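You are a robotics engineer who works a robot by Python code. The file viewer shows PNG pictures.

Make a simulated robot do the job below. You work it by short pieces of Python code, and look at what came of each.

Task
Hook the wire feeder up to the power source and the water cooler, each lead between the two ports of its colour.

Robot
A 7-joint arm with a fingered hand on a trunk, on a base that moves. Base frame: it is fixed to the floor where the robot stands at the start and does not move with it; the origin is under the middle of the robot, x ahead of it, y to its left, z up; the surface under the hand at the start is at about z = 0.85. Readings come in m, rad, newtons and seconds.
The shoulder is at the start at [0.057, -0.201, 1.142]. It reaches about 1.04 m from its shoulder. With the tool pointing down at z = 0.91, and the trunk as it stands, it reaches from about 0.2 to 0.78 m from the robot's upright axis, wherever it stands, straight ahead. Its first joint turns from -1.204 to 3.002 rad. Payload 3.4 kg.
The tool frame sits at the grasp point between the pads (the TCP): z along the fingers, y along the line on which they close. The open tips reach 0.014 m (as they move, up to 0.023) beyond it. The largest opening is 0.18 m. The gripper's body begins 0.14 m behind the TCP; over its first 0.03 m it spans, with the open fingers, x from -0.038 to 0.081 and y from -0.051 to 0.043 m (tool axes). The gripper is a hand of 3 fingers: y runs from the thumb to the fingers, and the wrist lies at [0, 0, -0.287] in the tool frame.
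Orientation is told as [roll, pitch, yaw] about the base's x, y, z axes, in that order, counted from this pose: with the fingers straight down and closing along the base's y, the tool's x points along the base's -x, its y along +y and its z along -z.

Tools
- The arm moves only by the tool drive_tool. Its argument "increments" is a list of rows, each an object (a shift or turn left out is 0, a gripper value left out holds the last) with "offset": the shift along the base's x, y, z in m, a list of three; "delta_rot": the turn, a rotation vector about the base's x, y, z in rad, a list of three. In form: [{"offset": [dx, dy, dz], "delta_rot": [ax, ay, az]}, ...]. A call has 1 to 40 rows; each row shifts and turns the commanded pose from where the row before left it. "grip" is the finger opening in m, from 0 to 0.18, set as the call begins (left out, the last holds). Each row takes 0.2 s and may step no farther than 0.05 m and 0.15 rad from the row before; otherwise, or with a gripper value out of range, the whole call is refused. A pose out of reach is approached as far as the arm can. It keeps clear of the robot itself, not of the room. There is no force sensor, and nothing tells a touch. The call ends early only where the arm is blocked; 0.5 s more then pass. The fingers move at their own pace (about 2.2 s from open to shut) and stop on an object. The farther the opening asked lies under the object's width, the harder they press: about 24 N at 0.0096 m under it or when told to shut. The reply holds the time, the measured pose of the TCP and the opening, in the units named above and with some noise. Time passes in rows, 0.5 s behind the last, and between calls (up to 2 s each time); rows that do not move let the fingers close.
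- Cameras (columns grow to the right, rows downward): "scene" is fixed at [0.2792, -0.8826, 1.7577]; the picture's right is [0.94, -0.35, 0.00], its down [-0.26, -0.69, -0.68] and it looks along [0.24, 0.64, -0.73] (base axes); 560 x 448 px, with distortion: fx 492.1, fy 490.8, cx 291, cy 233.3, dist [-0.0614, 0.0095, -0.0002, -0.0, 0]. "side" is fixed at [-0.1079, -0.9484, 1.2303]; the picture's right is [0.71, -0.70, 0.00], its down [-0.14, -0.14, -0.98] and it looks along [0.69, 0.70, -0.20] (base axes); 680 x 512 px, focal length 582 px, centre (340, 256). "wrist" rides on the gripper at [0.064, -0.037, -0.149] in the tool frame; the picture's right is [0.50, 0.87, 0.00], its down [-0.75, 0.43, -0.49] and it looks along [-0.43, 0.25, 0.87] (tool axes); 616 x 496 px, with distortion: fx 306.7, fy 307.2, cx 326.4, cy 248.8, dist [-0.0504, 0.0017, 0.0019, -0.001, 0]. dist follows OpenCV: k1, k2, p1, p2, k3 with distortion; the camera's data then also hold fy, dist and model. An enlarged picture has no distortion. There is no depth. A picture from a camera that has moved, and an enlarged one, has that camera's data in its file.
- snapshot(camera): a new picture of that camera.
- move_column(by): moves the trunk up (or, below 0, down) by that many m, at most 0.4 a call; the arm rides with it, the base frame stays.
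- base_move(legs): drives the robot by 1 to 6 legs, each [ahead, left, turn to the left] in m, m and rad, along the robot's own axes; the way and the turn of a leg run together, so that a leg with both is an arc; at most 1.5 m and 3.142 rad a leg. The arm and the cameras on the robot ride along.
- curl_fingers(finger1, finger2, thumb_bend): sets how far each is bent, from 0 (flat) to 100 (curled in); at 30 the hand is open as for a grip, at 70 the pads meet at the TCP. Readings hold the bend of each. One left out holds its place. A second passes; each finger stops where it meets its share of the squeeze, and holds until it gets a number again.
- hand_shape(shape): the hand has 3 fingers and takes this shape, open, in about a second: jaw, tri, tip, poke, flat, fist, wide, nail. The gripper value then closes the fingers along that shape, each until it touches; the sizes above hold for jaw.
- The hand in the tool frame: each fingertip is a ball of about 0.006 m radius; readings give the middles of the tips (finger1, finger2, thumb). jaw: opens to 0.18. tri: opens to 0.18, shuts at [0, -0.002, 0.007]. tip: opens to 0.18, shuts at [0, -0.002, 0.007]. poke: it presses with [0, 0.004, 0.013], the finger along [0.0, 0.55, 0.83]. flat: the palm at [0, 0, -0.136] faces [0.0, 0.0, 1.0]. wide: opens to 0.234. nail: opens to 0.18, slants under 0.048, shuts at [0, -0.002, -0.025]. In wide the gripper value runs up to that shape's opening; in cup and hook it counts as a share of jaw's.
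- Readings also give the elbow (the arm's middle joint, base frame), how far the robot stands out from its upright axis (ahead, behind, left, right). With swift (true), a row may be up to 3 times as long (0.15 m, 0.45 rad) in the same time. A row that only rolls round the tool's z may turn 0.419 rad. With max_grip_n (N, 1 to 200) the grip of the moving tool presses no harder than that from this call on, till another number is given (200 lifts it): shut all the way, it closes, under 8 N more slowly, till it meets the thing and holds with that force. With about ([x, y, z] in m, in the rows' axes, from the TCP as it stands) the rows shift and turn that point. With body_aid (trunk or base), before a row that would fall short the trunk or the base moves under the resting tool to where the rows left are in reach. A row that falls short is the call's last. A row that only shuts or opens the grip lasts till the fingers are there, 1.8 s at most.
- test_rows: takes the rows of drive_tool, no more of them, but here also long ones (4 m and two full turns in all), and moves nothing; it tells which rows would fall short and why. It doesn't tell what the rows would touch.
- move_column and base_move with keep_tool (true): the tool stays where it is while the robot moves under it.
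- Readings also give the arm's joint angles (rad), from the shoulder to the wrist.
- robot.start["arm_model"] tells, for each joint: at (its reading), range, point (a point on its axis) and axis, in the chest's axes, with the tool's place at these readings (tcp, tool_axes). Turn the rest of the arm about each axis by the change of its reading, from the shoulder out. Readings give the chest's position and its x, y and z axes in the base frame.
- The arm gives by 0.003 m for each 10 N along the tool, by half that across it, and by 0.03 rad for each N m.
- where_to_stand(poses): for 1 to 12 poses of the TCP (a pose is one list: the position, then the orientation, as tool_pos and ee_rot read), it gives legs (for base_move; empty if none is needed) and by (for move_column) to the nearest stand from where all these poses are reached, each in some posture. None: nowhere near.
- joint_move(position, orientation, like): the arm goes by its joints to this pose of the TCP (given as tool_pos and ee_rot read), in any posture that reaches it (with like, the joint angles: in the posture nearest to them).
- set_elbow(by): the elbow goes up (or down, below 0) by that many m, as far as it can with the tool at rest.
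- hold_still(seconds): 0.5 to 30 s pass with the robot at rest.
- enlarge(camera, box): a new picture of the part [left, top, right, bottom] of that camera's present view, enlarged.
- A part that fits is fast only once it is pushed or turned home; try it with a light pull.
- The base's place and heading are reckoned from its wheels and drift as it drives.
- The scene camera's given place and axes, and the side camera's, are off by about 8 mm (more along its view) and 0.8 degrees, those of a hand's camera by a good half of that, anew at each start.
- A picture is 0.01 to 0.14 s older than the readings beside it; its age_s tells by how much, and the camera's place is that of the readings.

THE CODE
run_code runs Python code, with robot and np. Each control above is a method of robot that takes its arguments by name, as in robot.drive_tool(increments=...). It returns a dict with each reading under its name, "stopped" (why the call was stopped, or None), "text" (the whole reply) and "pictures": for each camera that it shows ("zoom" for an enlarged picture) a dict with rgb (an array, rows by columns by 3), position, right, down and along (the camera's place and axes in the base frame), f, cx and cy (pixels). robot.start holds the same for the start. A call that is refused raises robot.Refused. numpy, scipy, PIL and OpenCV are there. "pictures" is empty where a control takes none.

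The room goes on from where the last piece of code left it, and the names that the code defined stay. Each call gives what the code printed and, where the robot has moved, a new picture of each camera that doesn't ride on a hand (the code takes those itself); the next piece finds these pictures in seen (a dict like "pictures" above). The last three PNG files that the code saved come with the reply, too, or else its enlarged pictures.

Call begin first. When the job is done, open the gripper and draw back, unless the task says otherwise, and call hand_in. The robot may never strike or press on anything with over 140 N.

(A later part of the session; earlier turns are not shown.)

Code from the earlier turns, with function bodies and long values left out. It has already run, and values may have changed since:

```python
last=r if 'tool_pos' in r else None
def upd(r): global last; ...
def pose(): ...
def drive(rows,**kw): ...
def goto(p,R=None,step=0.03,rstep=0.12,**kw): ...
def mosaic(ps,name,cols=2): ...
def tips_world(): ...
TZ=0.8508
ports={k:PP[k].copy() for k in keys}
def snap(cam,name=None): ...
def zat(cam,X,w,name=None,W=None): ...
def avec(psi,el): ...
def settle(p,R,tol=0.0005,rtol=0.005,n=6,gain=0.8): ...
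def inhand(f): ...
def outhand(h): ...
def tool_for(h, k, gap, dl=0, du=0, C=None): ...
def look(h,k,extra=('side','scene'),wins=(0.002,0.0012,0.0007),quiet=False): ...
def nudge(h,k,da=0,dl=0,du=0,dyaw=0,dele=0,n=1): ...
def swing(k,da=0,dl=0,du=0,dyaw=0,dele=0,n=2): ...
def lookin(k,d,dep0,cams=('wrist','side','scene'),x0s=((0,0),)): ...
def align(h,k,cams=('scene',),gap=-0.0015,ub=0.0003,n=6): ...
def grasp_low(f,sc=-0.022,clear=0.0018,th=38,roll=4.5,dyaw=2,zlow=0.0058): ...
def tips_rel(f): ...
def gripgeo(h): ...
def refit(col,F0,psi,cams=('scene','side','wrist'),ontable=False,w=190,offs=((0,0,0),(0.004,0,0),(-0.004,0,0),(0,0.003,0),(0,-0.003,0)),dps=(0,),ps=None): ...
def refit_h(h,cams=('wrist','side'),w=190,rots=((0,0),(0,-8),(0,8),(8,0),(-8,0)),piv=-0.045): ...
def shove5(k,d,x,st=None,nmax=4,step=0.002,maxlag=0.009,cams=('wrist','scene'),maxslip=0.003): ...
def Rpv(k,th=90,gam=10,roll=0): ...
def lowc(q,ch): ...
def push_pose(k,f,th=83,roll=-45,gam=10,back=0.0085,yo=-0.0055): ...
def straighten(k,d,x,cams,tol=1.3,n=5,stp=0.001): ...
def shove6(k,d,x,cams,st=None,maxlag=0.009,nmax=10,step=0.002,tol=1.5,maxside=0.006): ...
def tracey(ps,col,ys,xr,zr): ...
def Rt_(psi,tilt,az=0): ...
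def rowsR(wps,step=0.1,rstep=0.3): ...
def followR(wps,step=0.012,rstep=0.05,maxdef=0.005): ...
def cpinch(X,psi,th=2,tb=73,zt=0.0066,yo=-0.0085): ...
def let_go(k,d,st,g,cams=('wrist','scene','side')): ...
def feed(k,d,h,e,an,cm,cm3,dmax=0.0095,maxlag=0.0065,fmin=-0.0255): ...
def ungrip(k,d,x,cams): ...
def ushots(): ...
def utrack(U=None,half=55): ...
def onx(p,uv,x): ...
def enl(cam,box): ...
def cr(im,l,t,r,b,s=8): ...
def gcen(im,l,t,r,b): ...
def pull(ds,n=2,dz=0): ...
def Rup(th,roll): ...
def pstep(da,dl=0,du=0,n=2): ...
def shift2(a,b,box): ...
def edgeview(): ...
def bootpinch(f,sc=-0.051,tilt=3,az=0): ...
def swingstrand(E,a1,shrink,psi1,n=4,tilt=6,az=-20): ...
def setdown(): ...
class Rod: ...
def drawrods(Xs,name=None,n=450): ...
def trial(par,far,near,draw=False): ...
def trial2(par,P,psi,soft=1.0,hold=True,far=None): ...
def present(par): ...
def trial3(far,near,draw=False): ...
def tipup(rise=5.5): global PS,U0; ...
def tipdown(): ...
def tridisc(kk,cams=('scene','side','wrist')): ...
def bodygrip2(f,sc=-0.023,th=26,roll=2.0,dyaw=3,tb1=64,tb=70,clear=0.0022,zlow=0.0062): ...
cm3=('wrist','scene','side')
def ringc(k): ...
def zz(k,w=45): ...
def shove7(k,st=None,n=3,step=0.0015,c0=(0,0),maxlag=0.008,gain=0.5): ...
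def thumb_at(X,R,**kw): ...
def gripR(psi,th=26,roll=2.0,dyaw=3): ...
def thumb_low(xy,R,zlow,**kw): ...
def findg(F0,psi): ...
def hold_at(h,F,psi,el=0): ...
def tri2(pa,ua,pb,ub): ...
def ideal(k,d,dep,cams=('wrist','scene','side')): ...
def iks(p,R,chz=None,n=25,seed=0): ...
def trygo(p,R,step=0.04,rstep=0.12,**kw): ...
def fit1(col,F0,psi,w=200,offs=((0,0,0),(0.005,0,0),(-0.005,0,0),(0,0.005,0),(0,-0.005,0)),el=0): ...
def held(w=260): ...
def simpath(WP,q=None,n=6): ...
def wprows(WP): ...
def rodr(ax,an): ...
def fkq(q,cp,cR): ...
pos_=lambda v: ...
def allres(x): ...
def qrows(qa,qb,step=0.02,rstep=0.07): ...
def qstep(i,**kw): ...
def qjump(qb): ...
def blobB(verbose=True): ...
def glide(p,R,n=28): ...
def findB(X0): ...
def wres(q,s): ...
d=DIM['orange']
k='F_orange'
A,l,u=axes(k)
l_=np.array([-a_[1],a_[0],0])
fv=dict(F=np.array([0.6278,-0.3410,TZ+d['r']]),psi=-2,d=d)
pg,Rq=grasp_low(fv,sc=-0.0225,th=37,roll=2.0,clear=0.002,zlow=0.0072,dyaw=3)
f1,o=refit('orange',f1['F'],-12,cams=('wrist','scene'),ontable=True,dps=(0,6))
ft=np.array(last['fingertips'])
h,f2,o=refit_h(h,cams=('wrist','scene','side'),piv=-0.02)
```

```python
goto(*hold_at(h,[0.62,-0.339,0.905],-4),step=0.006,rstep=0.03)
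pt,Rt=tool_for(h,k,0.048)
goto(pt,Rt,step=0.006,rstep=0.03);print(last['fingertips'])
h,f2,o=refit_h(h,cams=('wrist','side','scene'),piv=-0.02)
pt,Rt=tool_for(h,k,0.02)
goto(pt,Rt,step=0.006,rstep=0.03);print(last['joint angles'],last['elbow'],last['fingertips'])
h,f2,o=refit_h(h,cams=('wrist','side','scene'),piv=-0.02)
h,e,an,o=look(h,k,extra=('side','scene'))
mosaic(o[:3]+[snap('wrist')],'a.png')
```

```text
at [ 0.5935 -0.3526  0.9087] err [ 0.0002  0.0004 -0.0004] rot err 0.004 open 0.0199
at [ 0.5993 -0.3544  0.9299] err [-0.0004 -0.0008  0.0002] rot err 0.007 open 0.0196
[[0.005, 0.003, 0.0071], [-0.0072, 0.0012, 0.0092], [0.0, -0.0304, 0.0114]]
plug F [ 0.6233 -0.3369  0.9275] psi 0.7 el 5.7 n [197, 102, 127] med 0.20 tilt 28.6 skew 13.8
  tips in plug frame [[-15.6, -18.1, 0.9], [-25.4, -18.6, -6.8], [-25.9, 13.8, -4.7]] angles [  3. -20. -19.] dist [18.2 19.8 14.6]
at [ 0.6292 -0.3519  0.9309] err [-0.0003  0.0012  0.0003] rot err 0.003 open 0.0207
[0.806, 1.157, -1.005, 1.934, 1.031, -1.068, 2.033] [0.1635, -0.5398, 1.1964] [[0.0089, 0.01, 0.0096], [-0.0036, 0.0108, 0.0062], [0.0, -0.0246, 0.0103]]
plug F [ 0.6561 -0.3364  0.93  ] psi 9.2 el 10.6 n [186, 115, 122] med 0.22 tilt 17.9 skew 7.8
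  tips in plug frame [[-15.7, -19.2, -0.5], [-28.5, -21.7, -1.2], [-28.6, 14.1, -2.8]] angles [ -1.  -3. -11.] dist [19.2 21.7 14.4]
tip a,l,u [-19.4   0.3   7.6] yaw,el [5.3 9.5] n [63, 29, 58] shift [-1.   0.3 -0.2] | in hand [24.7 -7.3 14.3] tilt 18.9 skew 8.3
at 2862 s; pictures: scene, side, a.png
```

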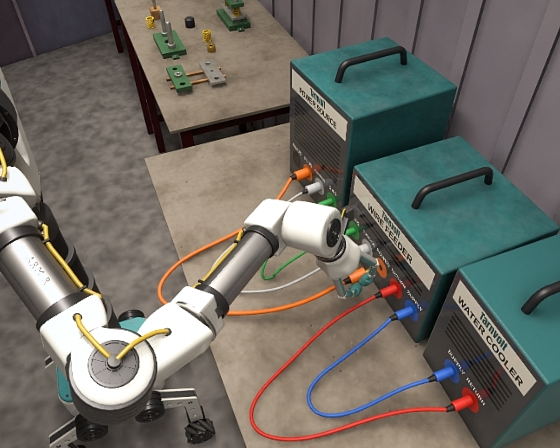

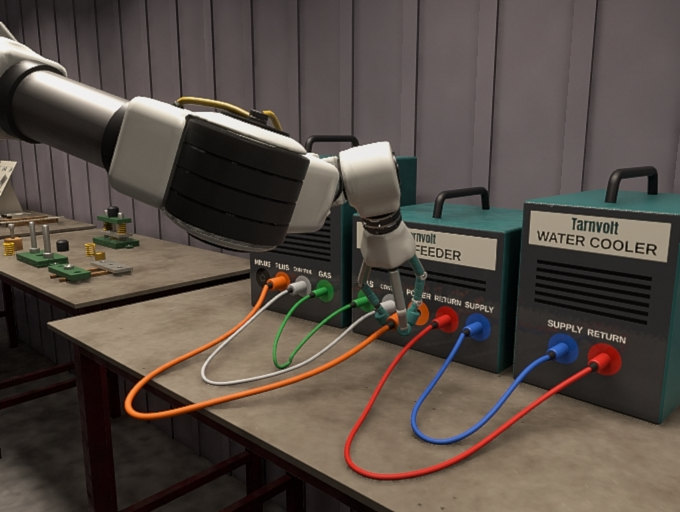

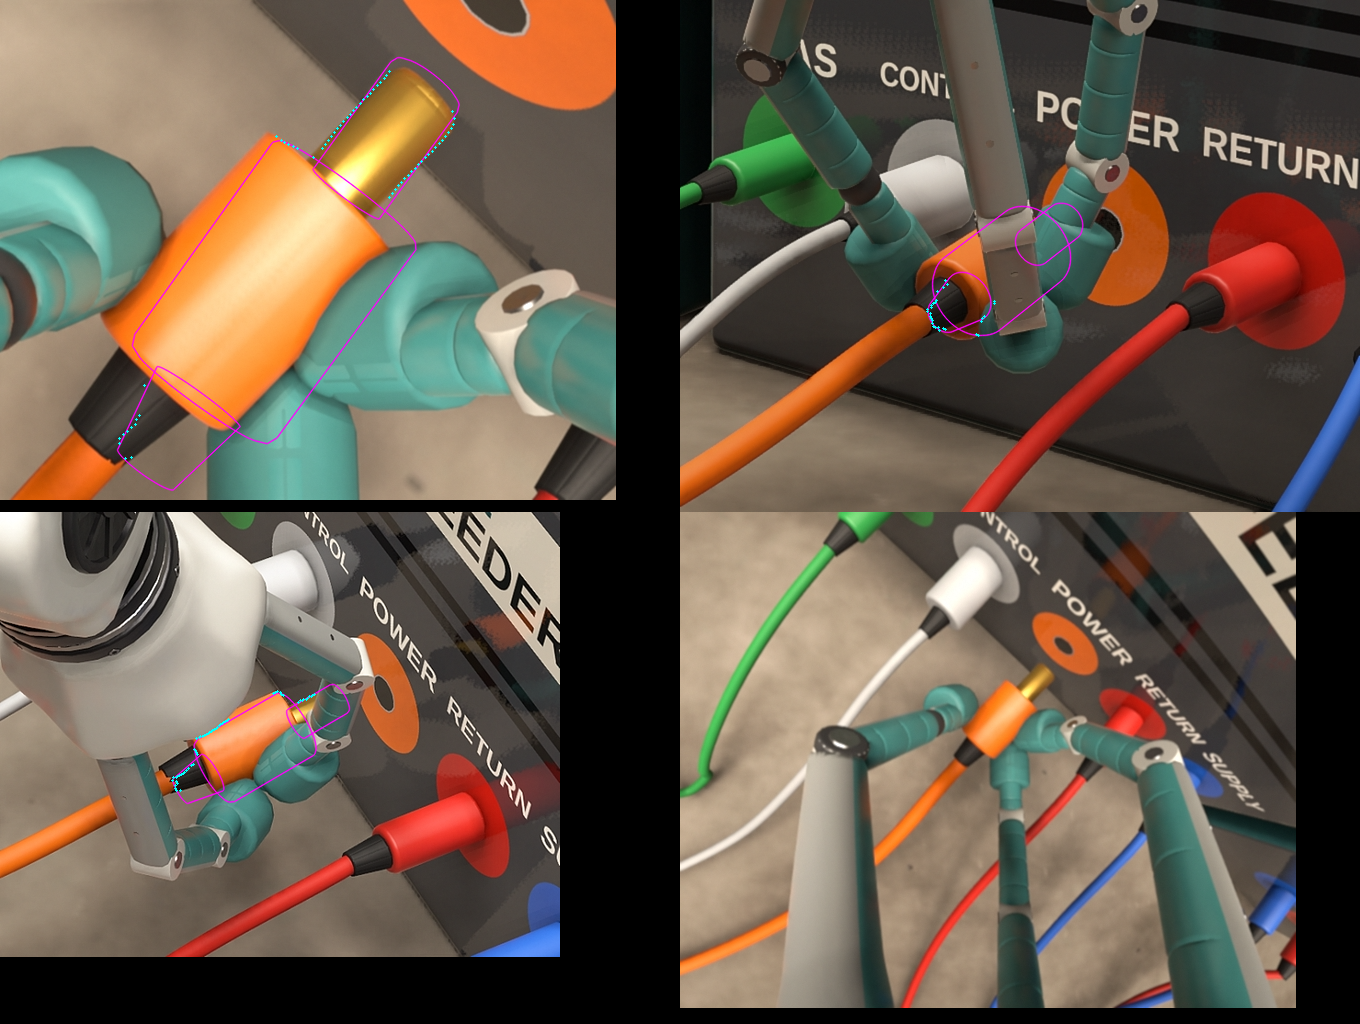

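```python
print(last['fingertips'],last['bend'])
upd(robot.hold_still(seconds=1.0));print(last['fingertips'],last['bend'])
F_,a2=outhand(h);h['F'][1]=(np.array(last['fingertips'])[:2,1].mean()+last['fingertips'][2][1])/2+0.003
h,f2,o=refit_h(h,cams=('wrist','side','scene'),piv=-0.02)
upd(robot.hold_still(seconds=2.0));print(last['fingertips'],last['bend'])
h,f2,o=refit_h(h,cams=('wrist','side','scene'),piv=-0.02)
mosaic(o+[snap('wrist')],'a.png')
```

```text
[[0.0089, 0.01, 0.0096], [-0.0036, 0.0108, 0.0062], [0.0, -0.0246, 0.0103]] [67.0, 70.0, 64.0]
[[0.0022, 0.0027, 0.0073], [-0.0083, 0.0008, 0.0073], [-0.0006, -0.0308, 0.0097]] [71.0, 69.0, 63.0]
plug F [ 0.6531 -0.3339  0.9299] psi 3.0 el 11.4 n [206, 96, 104] med 0.12 tilt 16.8 skew 13.7
  tips in plug frame [[-19.4, -17.8, -0.9], [-29.6, -18.2, -3.9], [-29.3, 14.4, -2.2]] angles [ -3. -12.  -9.] dist [17.8 18.6 14.6]
[[0.0022, 0.0027, 0.0073], [-0.0083, 0.0008, 0.0073], [-0.0006, -0.0308, 0.0097]] [71.0, 69.0, 63.0]
plug F [ 0.6531 -0.3339  0.9299] psi 3.1 el 11.4 n [206, 98, 105] med 0.11 tilt 16.7 skew 13.7
  tips in plug frame [[-19.4, -17.8, -0.9], [-29.6, -18.2, -3.9], [-29.3, 14.4, -2.1]] angles [ -3. -12.  -8.] dist [17.8 18.6 14.6]
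at 2865 s; pictures: scene, side, a.png
```

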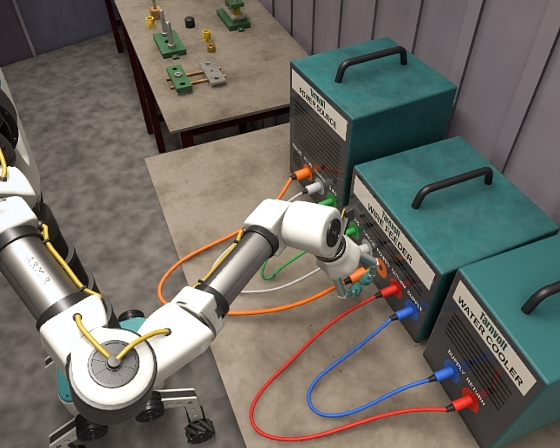

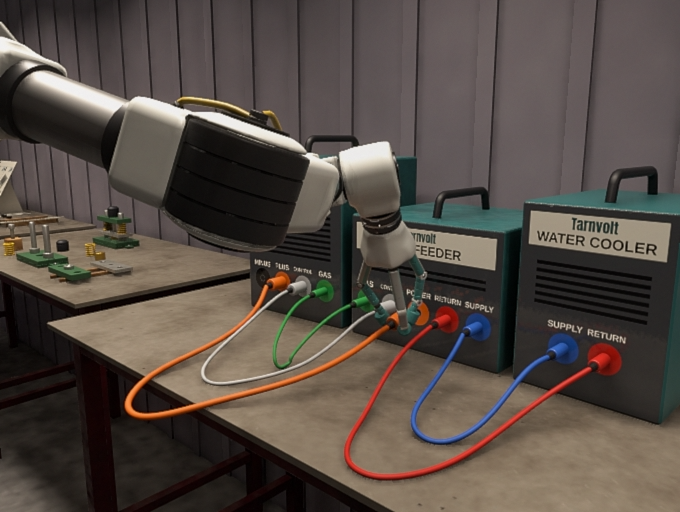

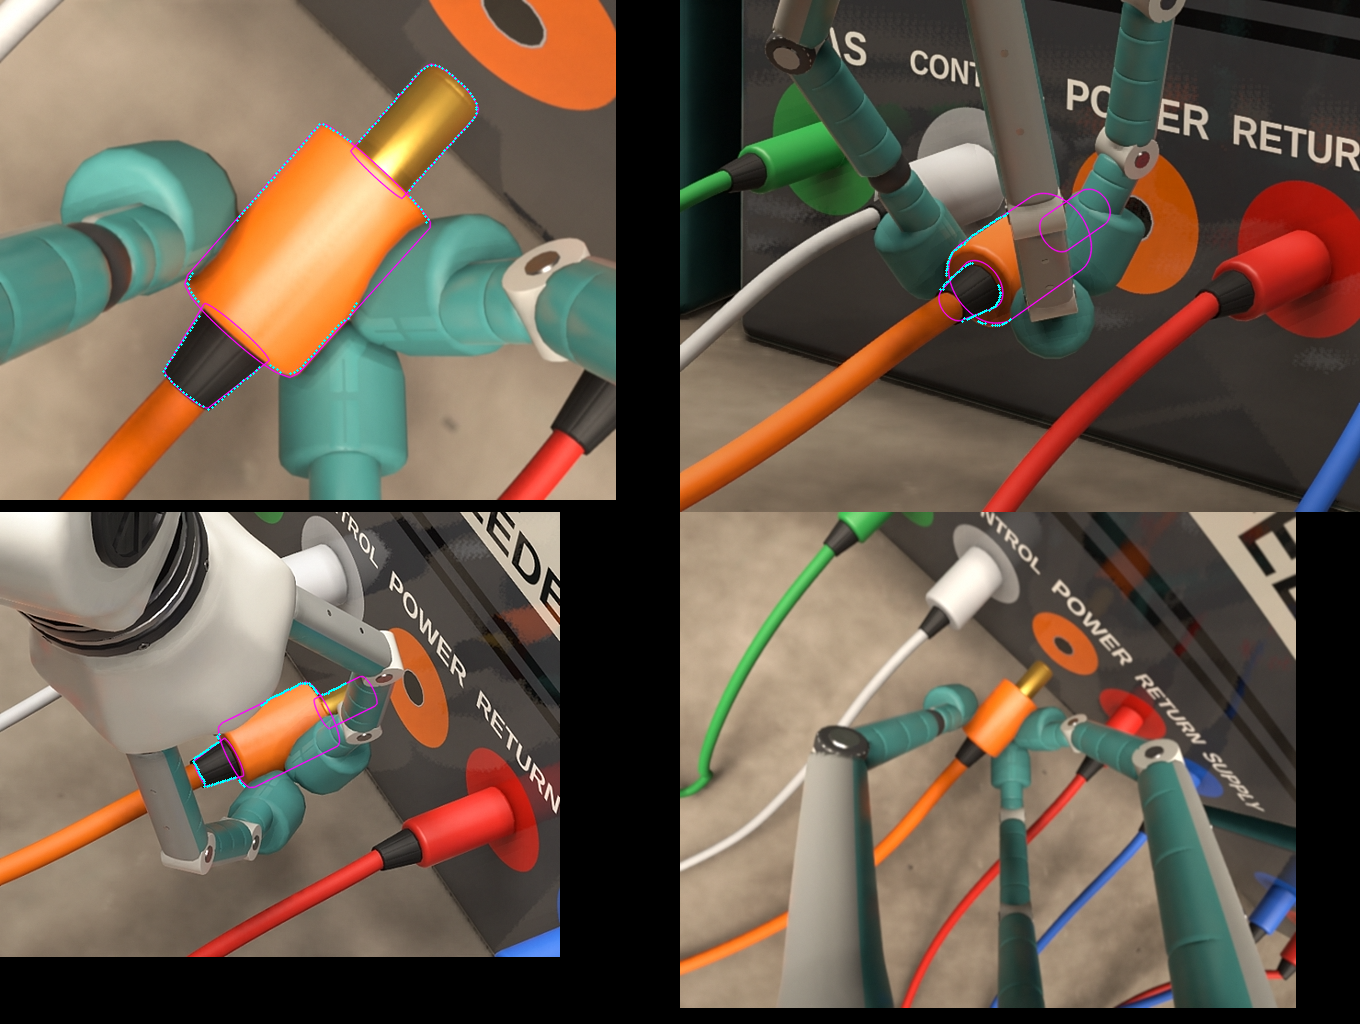

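```python
h,e,an,o=look(h,k,extra=('side','scene'),wins=(0.003,0.002,0.0012,0.0007))
nudge(h,k,-0.012-e[0],-e[1],-e[2]+0.0005,n=3)
h,e,an,o=look(h,k,extra=('side','scene'),wins=(0.003,0.002,0.0012,0.0007));print(last['fingertips'])
nudge(h,k,-0.006-e[0],-e[1],-e[2]+0.0005,n=2)
h,e,an,o=align(h,k,cams=('side','scene'),gap=-0.003,ub=0.0005);print(last['fingertips'])
mosaic(o[:3]+[snap('wrist')],'a.png')
```

```text
tip a,l,u [-20.3   1.1   7.5] yaw,el [-0.2 11.2] n [206, 119, 96] shift [-1.   0.4 -0.2] | in hand [24.2 -9.9 14.5] tilt 16.9 skew 13.7
tip a,l,u [-11.8  -1.7   0.2] yaw,el [-0.3 11.1] n [202, 120, 88] shift [-0.8 -0.2 -0.1] | in hand [ 23.4 -10.7  14.3] tilt 17.1 skew 13.7
[[0.0022, 0.0027, 0.0073], [-0.0083, 0.0008, 0.0073], [-0.0006, -0.0308, 0.0097]]
tip a,l,u [-6.2  1.3  0.2] yaw,el [-0.3 10.9] n [192, 121, 89] shift [-0.7  1.  -0.1] | in hand [22.7 -9.7 13.7] tilt 17.3 skew 13.7
tip a,l,u [-5.2  0.3  0.5] yaw,el [-0.3 10.9] n [188, 121, 90] shift [-1.   0.3 -0.6] | in hand [23.8 -9.6 14. ] tilt 17.3 skew 13.6
tip a,l,u [-2.3 -0.7  0.8] yaw,el [-0.2 10.8] n [183, 120, 87] shift [-0.7  1.1 -0.2] | in hand [22.7 -9.2 12.7] tilt 17.3 skew 13.6
tip a,l,u [-1.9 -0.6  1.1] yaw,el [-0.2 10.9] n [180, 121, 89] shift [-0.3  1.1 -0.2] | in hand [22.8 -9.1 12.9] tilt 17.2 skew 13.6
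[[0.0037, 0.0029, 0.0076], [-0.0083, 0.0008, 0.0073], [-0.0006, -0.0308, 0.0097]]
at 2869 s; pictures: scene, side, a.png
```

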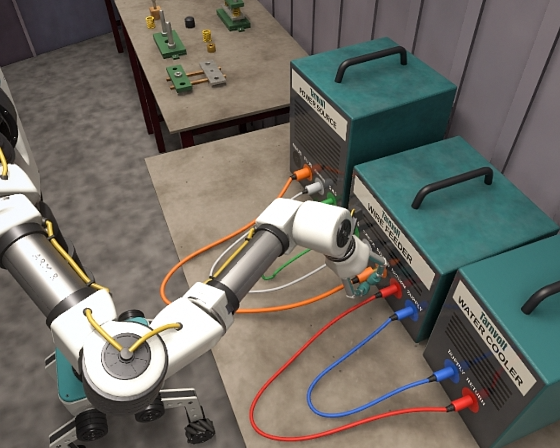

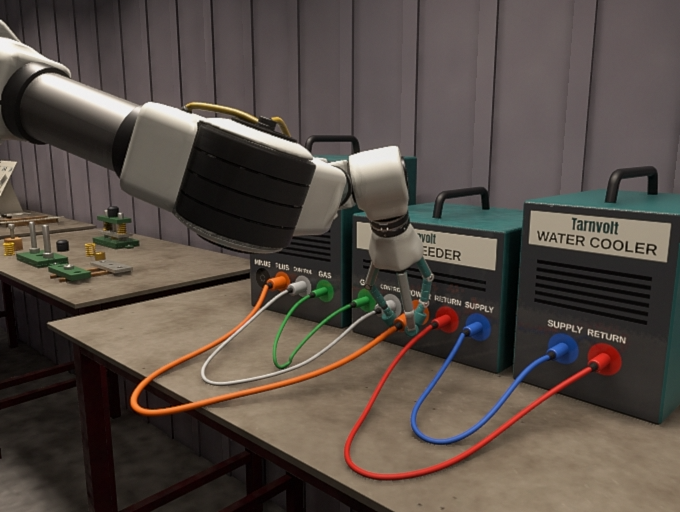

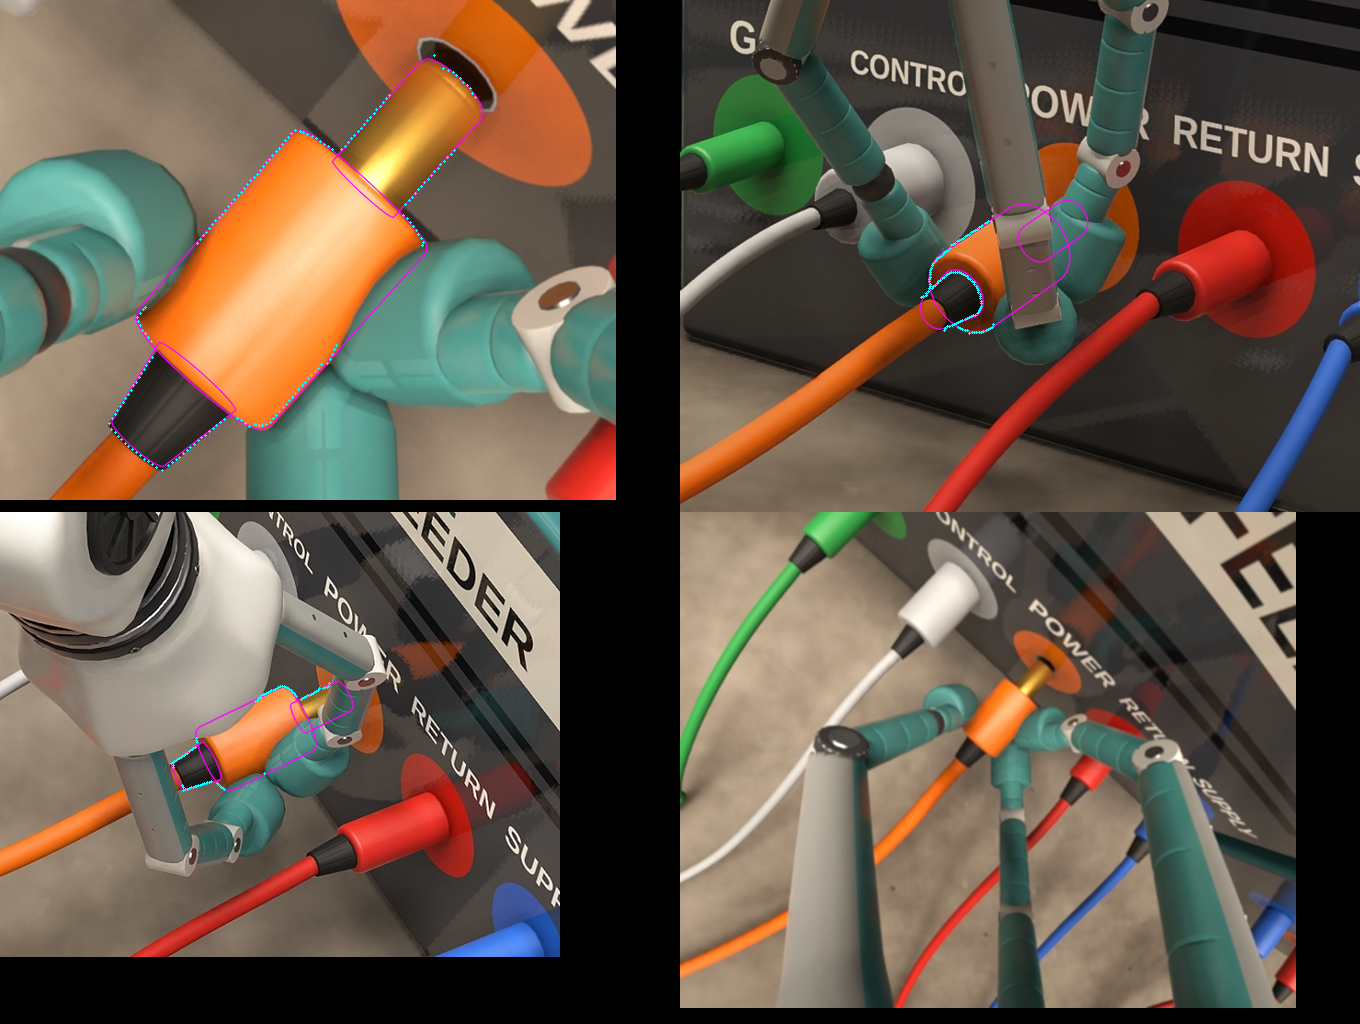

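```python
pa,_=pose();tot=0;e0=e[0]
for i in range(4):
    g_=0.6 if e[0]<0 else 0
    nudge(h,k,0.0015,-g_*e[1],-g_*(e[2]-0.0003),n=1);tot+=0.0015
    print('cmd %.1f moved'%(tot*1e3),(np.array([A,l,u])@(pose()[0]-pa)*1000).round(1),end=' ')
    h,e,an,o=look(h,k,extra=('side','scene'),wins=(0.003,0.002,0.0012,0.0007))
    if e[0]>0.003 or tot-(e[0]-e0)>0.003 or an[1]>np.radians(14): break
print(last['fingertips'])
mosaic(o[:3]+[snap('wrist')],'a.png')
```

```text
cmd 1.5 moved [-1.3  0.7  0.3] tip a,l,u [-1.9 -0.4  0.7] yaw,el [-0.4 11.4] n [185, 121, 86] shift [ 0.5 -0.6 -0.6] | in hand [ 23.3 -10.2  13.7] tilt 16.7 skew 13.7
cmd 3.0 moved [0.6 1.1 1.1] tip a,l,u [ 0.1 -0.2  0.7] yaw,el [-0.3 11. ] n [184, 121, 89] shift [-0.  -0.6 -0.3] | in hand [23.4 -9.8 14.8] tilt 17.1 skew 13.6
cmd 4.5 moved [ 3.8 -1.   0. ] tip a,l,u [4.3 0.5 2.2] yaw,el [ 6.4 11.9] n [174, 122, 121] shift [-0.   1.2 -0.6] | in hand [25.2 -8.3 12.9] tilt 16.5 skew 7.0
[[0.0058, 0.0068, 0.0082], [-0.0052, 0.0057, 0.0079], [0.0002, -0.0274, 0.0116]]
at 2871 s; pictures: scene, side, a.png
```

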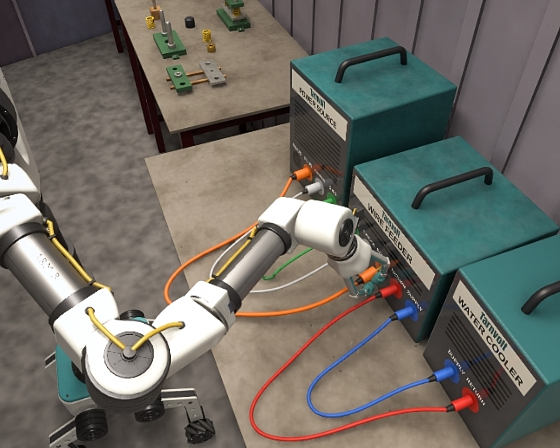

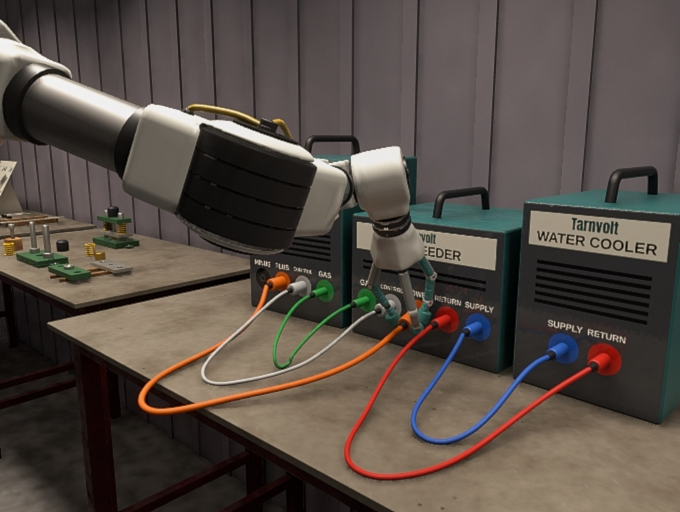

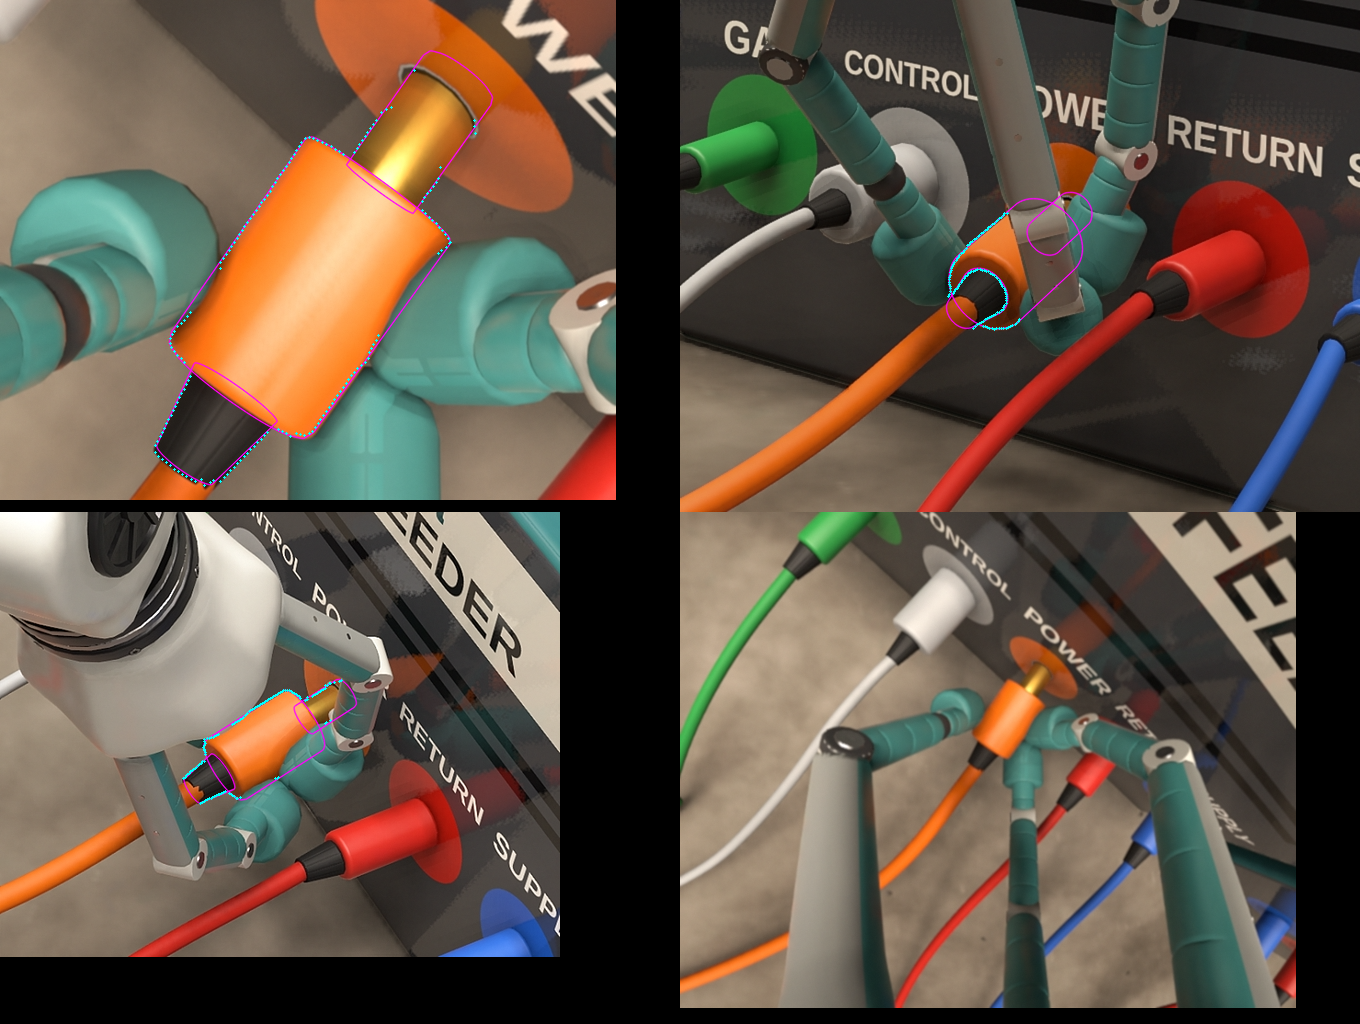

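```python
upd(robot.hold_still(seconds=0.5));print(last['fingertips'],last['bend'])
x,f,o=lookin(k,d,[0.003,0.0043],cams=cm3,x0s=((0,11),(6,12)));gripgeo(inhand(f))
def lever(x,n=3,da=0.0007,mx=0.0016):
    o=None
    for i in range(n):
        arm=d['Lp']-x[0]+0.026
        swing(k,da=da,dl=np.clip(0.5*x[1]*arm,-0.001,0.001),du=np.clip(0.5*x[2]*arm,-mx,mx),n=2)
        x,f,o=lookin(k,d,[x[0],x[0]+0.001],cams=cm3,x0s=(np.degrees(x[1:3]),np.degrees(x[1:3])*0.75));v=gripgeo(inhand(f));print('     ',np.round(np.array(last['fingertips'])*1000).astype(int).tolist())
        if x[0]<0.0025 or x[2]<0.03: break
    return x,f,o
x,f,o=lever(x,n=3)
mosaic(o,'a.png')
```

```text
[[0.005, 0.0055, 0.0087], [-0.0071, 0.0039, 0.007], [-0.0003, -0.0298, 0.0111]] [70.0, 69.0, 64.0]
depth 2.4 of 19.7 yaw 2.6 el 10.2 off 1.1 0.2 score 158 tips [[-30.5, -20.8, -7.3], [-42.1, -21.9, -11.6], [-42.2, 12.7, -11.7]]
  tips in plug frame [[-15.0, -20.4, -1.8], [-27.1, -21.0, -3.9], [-25.8, 13.6, -4.3]] angles [ -5. -11. -18.] dist [20.5 21.4 14.2]
depth 4.4 of 19.7 yaw 4.3 el 10.2 off -0.0 1.5 score 243 tips [[-30.3, -19.8, -6.2], [-40.2, -21.9, -9.7], [-43.1, 12.9, -10.2]]
  tips in plug frame [[-17.3, -17.5, -2.0], [-27.7, -18.8, -3.6], [-28.1, 16.1, -4.1]] angles [ -7. -11. -14.] dist [17.6 19.1 16.6]
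      [[6, 8, 10], [-4, 7, 8], [0, -27, 11]]
depth 5.4 of 19.7 yaw 3.0 el 7.8 off 0.4 0.7 score 248 tips [[-29.5, -17.7, -4.4], [-39.8, -18.2, -8.9], [-41.3, 15.4, -8.2]]
  tips in plug frame [[-16.5, -16.5, -0.9], [-27.3, -16.5, -4.0], [-26.9, 17.1, -3.4]] angles [ -3. -13. -11.] dist [16.5 17.  17.5]
      [[6, 6, 9], [-6, 5, 8], [0, -28, 11]]
depth 4.0 of 19.7 yaw 4.2 el 3.0 off -0.0 -0.0 score 59 tips [[-33.1, -13.5, -2.9], [-42.3, -11.7, -9.0], [-41.2, 21.7, -7.2]]
  tips in plug frame [[-18.4, -11.0, -1.1], [-27.7, -8.6, -6.7], [-24.1, 24.7, -5.1]] angles [ -6. -38. -12.] dist [11.1 10.9 25.2]
      [[2, 3, 8], [-9, -1, 9], [0, -33, 12]]
at 2876 s; pictures: scene, side, a.png
```

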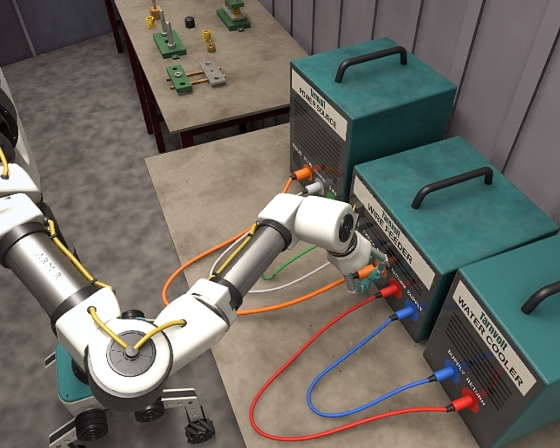

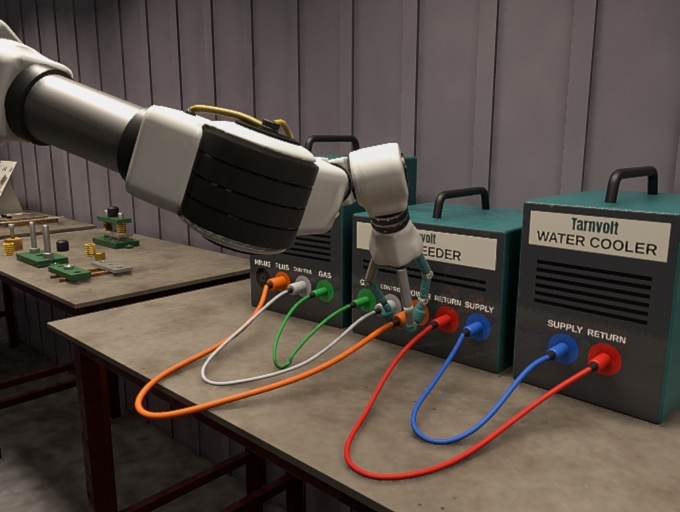

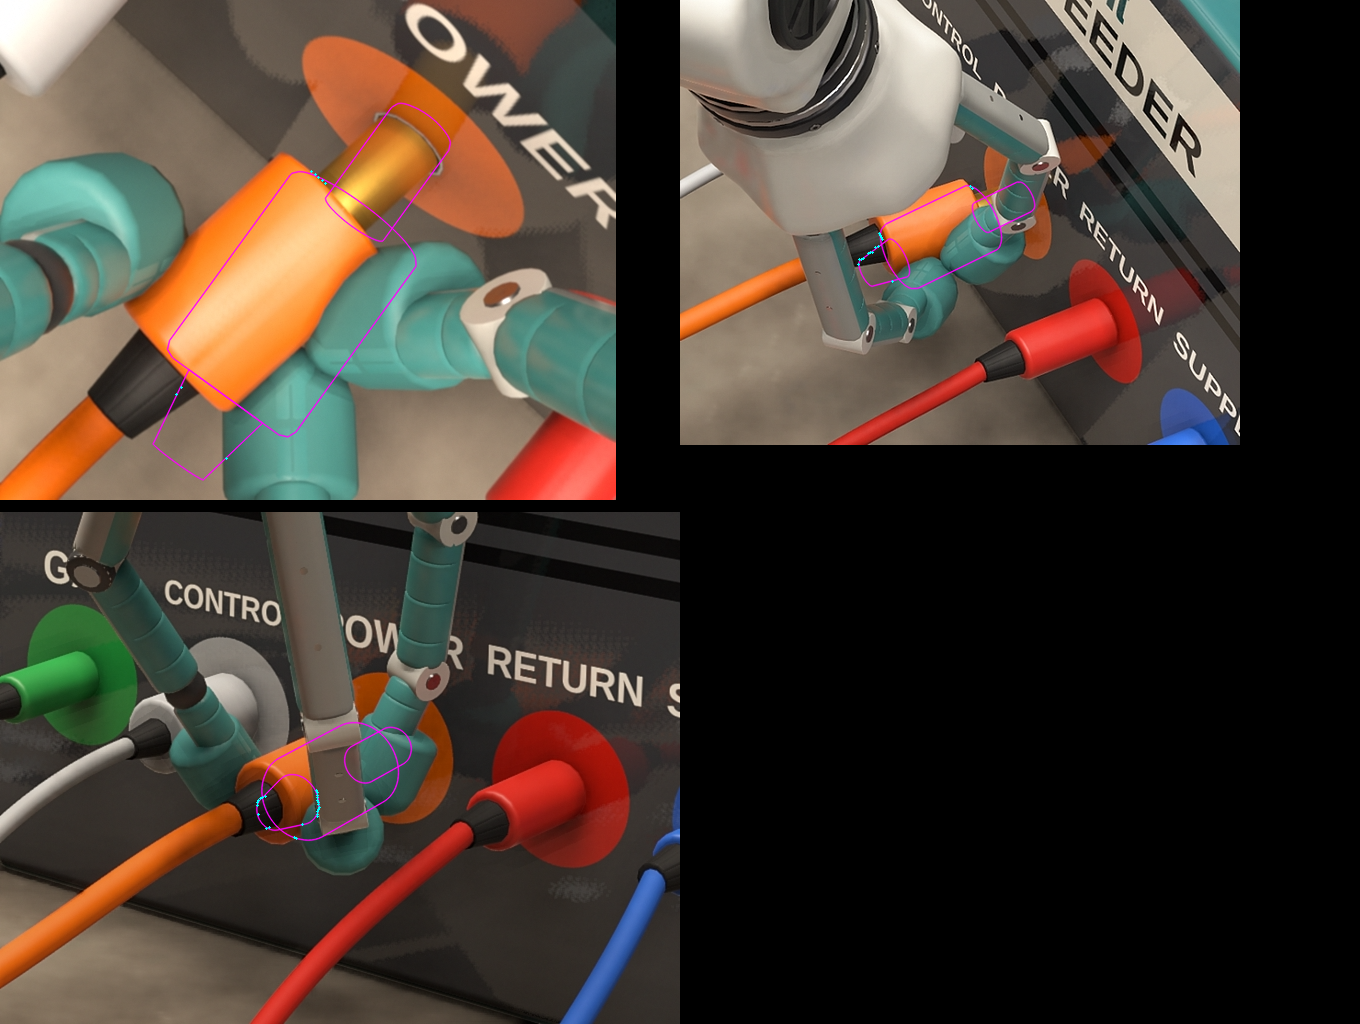

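```python
upd(robot.curl_fingers(thumb_bend=63));print(last['fingertips'],last['bend'])
upd(robot.hold_still(seconds=0.5));print(last['fingertips'],last['bend'])
x,f,o=lookin(k,d,[0.003,0.0048],cams=cm3,x0s=((-6,6),(-2,7),(3,7)));gripgeo(inhand(f))
mosaic(o,'a.png')
```

```text
[[0.0027, 0.0046, 0.0081], [-0.0093, 0.0013, 0.0081], [0.0002, -0.0301, 0.0082]] [70.0, 69.0, 61.0]
[[0.0039, 0.0044, 0.0069], [-0.0079, 0.0018, 0.0078], [0.0002, -0.0301, 0.0082]] [70.0, 69.0, 62.0]
depth 1.9 of 19.7 yaw -3.0 el 5.9 off 0.3 2.0 score 210 tips [[-32.2, -14.9, -2.2], [-42.4, -14.7, -8.6], [-42.8, 18.1, -4.9]]
  tips in plug frame [[-13.8, -16.8, -1.0], [-24.7, -17.1, -6.3], [-26.4, 15.5, -2.4]] angles [ -3. -20.  -9.] dist [16.8 18.2 15.7]
at 2878 s; pictures: scene, side, a.png
```

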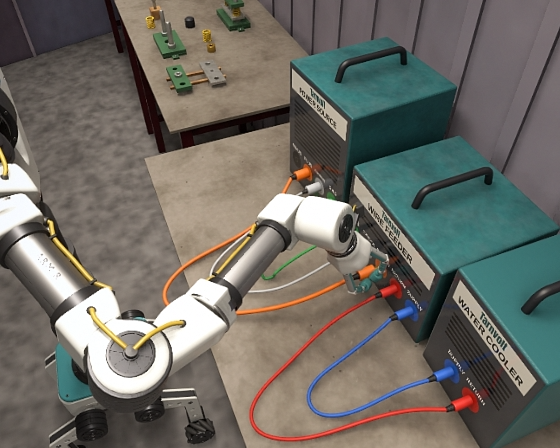

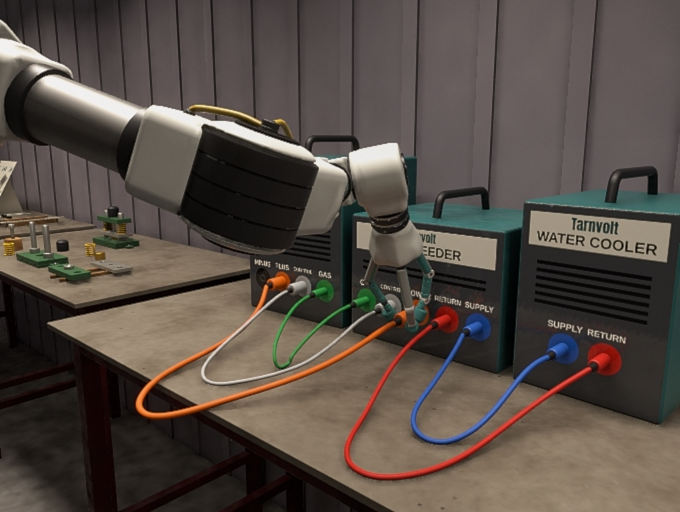

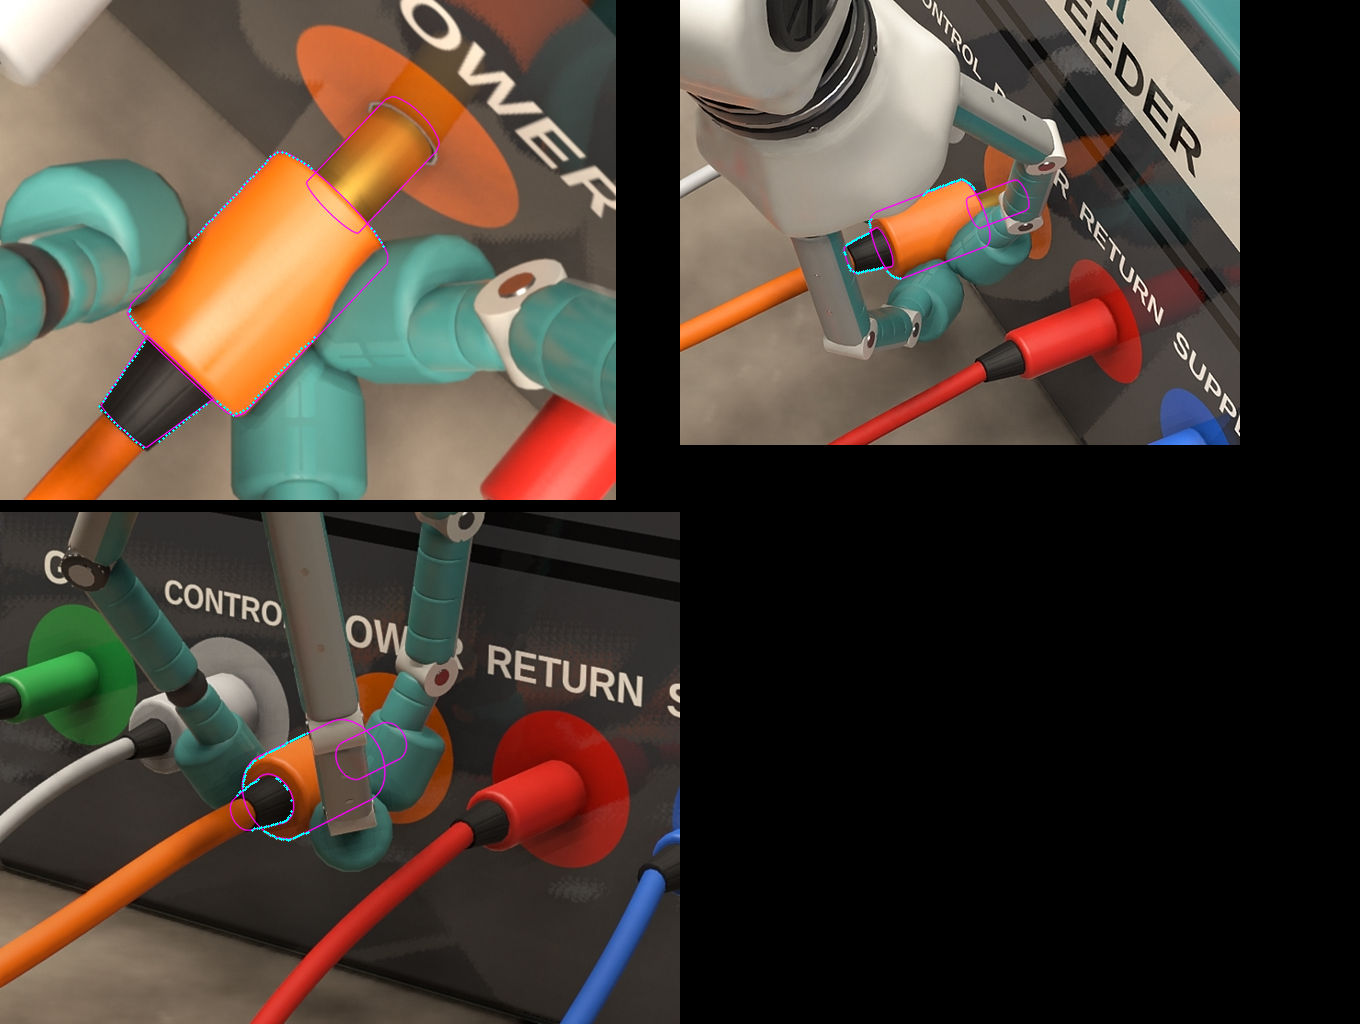

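```python
upd(robot.curl_fingers(thumb_bend=64.5));print(last['fingertips'],last['bend'])
def lever2(x,n=3,da=0.0015,mx=0.001):
    o=None
    for i in range(n):
        arm=d['Lp']-x[0]+0.024
        du=np.clip(0.4*x[2]*arm,-mx,mx) if x[0]>0.004 else 0
        swing(k,da=da,dl=np.clip(0.4*x[1]*arm,-0.0008,0.0008),du=du,n=2)
        an_=np.degrees(x[1:3])
        x,f,o=lookin(k,d,[x[0],x[0]+0.0015],cams=cm3,x0s=(an_,an_*0.6,an_+[4,0],an_-[4,0]));v=gripgeo(inhand(f));print('     ',np.round(np.array(last['fingertips'])*1000).astype(int).tolist())
        if x[0]<0.001 or ((tips_world()-ports[k])@A).max()>-0.0255 or v[0,0]>-9: break
    return x,f,o
x,f,o=lever2(x,n=3)
mosaic(o,'a.png')
```

```text
[[0.0039, 0.0044, 0.0069], [-0.0076, 0.0024, 0.007], [-0.0006, -0.0291, 0.0089]] [70.0, 69.0, 62.0]
depth 2.9 of 19.7 yaw -2.3 el 5.7 off 0.0 2.3 score 216 tips [[-31.0, -15.3, -1.6], [-41.2, -15.7, -7.2], [-41.9, 16.5, -5.3]]
  tips in plug frame [[-13.7, -16.6, -0.9], [-24.5, -17.4, -5.4], [-26.2, 14.8, -3.3]] angles [ -3. -17. -13.] dist [16.6 18.2 15.2]
      [[4, 4, 7], [-8, 2, 7], [-1, -29, 9]]
depth 3.7 of 19.7 yaw -0.6 el 4.8 off -0.0 1.9 score 210 tips [[-29.4, -16.7, -0.8], [-38.7, -16.1, -5.9], [-40.3, 15.1, -4.4]]
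  tips in plug frame [[-13.3, -17.0, -0.3], [-23.1, -16.5, -4.6], [-24.9, 14.7, -3.0]] angles [ -1. -16. -11.] dist [17.  17.1 15. ]
      [[4, 4, 7], [-6, 2, 7], [-1, -29, 9]]
depth 5.2 of 19.7 yaw -0.5 el 4.7 off 0.1 1.3 score 214 tips [[-27.6, -17.7, -1.3], [-38.1, -18.0, -6.8], [-38.4, 14.7, -4.5]]
  tips in plug frame [[-13.1, -18.1, -0.4], [-24.0, -18.4, -5.0], [-24.4, 14.3, -2.7]] angles [ -1. -15. -11.] dist [18.1 19.1 14.6]
      [[4, 4, 7], [-8, 2, 7], [0, -30, 8]]
at 2882 s; pictures: scene, side, a.png
```

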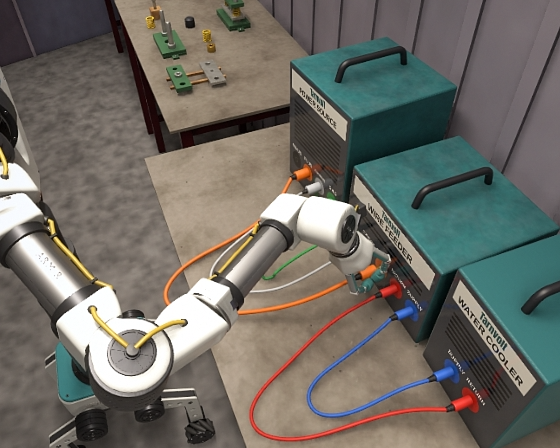

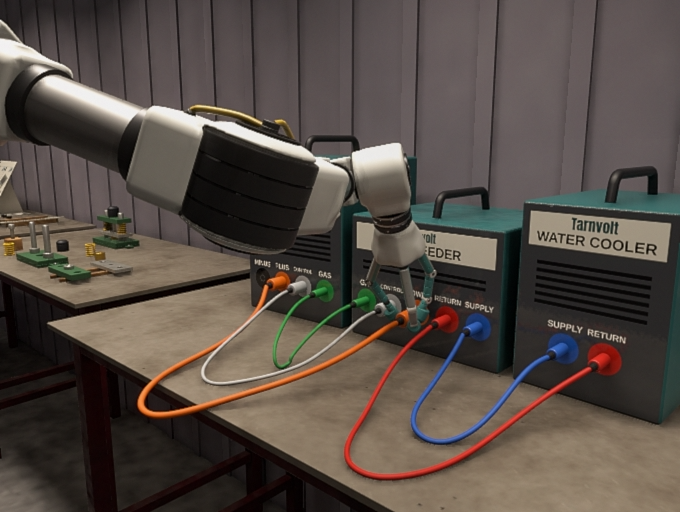

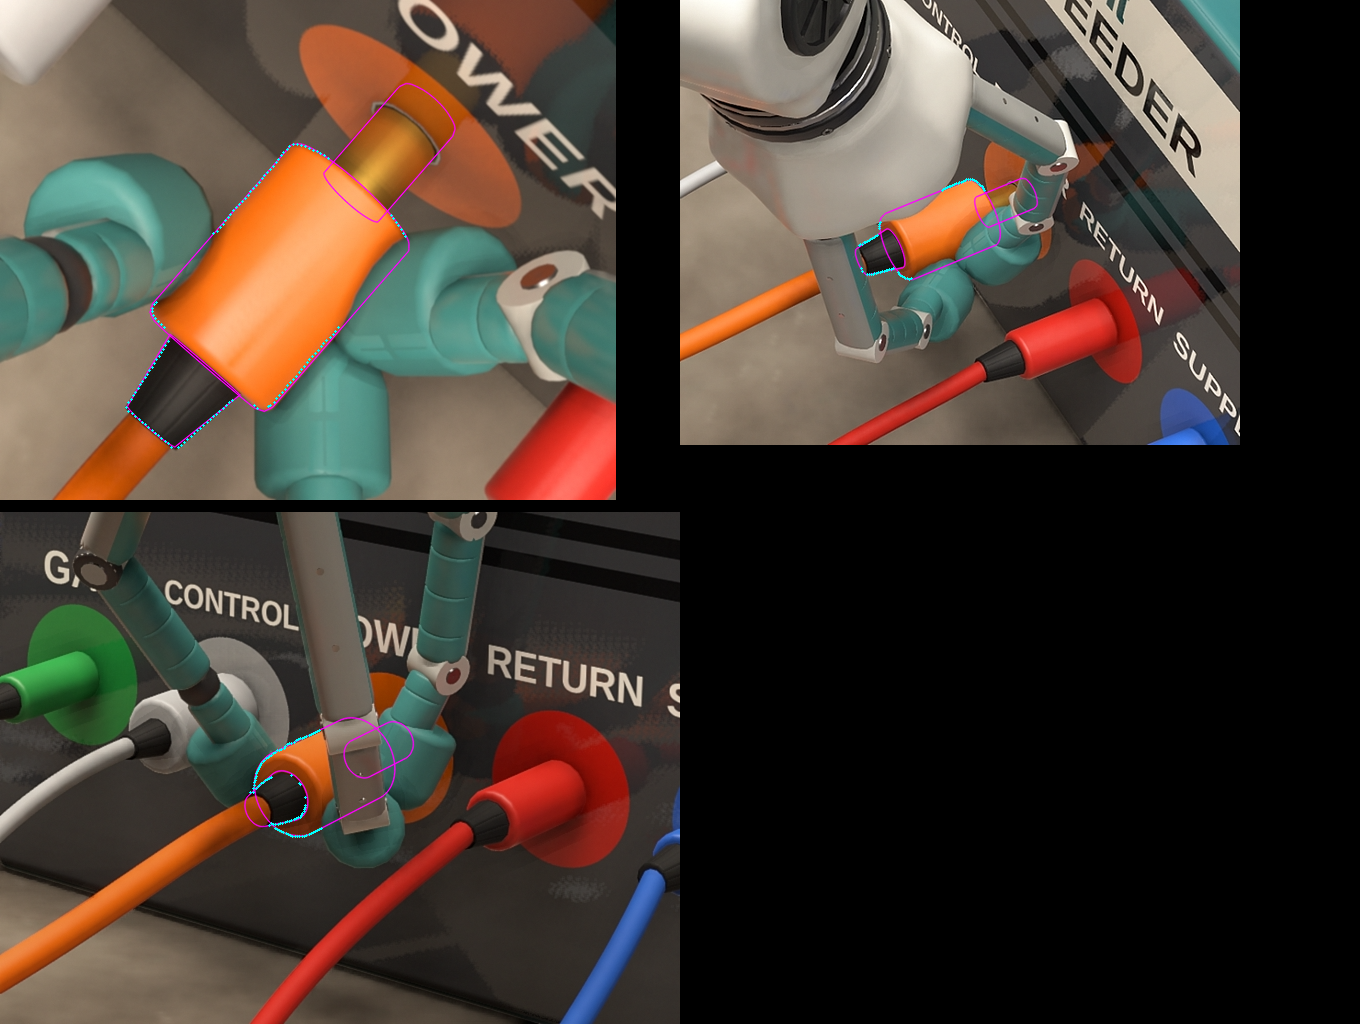

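```python
def leanback(deg,da=0.0003,du=0.0003):
    p_,R_=pose();T_=tips_world();G=(T_[1]+T_[2])/2*0.7+0.3*(T_[0]+T_[2])/2
    w=-np.radians(deg)*l;off=np.cross(w,p_-G)+da*A+du*u
    return upd(robot.drive_tool(increments=[{'offset':(off/3).tolist(),'delta_rot':(w/3).tolist()}]*3))
for i in range(3):
    leanback(3)
    an_=np.degrees(x[1:3]);x,f,o=lookin(k,d,[x[0],x[0]+0.001],cams=cm3,x0s=(an_,an_*0.6,an_+[4,0],an_-[4,0]));v=gripgeo(inhand(f));print('     ',np.round(np.array(last['fingertips'])*1000).astype(int).tolist(),'th %.1f'%np.degrees(np.arcsin(pose()[1][:,2]@A)))
    if x[0]<0.0035: break
mosaic(o,'a.png')
```

```text
depth 5.6 of 19.7 yaw -1.0 el 5.2 off 0.1 1.7 score 228 tips [[-27.1, -17.9, -0.5], [-37.3, -18.1, -6.5], [-37.8, 14.6, -4.3]]
  tips in plug frame [[-12.8, -18.5, 0.2], [-23.5, -18.9, -4.8], [-24.3, 13.8, -2.5]] angles [  1. -14. -10.] dist [18.5 19.5 14.1]
      [[4, 4, 7], [-8, 2, 7], [0, -30, 8]] th 30.4
depth 5.9 of 19.7 yaw -1.1 el 5.7 off 0.2 1.7 score 228 tips [[-27.0, -18.0, -0.4], [-36.6, -16.8, -7.8], [-37.6, 14.5, -4.6]]
  tips in plug frame [[-13.0, -18.7, 0.5], [-23.2, -17.6, -5.9], [-24.5, 13.6, -2.5]] angles [  2. -18. -10.] dist [18.7 18.6 13.8]
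      [[4, 4, 7], [-8, 1, 8], [0, -30, 8]] th 33.3
depth 6.7 of 19.7 yaw -0.7 el 3.2 off 0.3 0.1 score 206 tips [[-27.5, -18.5, -0.2], [-36.0, -16.7, -7.6], [-37.2, 14.5, -4.6]]
  tips in plug frame [[-14.3, -19.2, 1.2], [-23.2, -17.5, -5.7], [-24.6, 13.7, -2.6]] angles [  4. -18. -11.] dist [19.2 18.4 14. ]
      [[3, 5, 7], [-8, 1, 8], [0, -30, 8]] th 36.5
at 2885 s; pictures: scene, side, a.png
```

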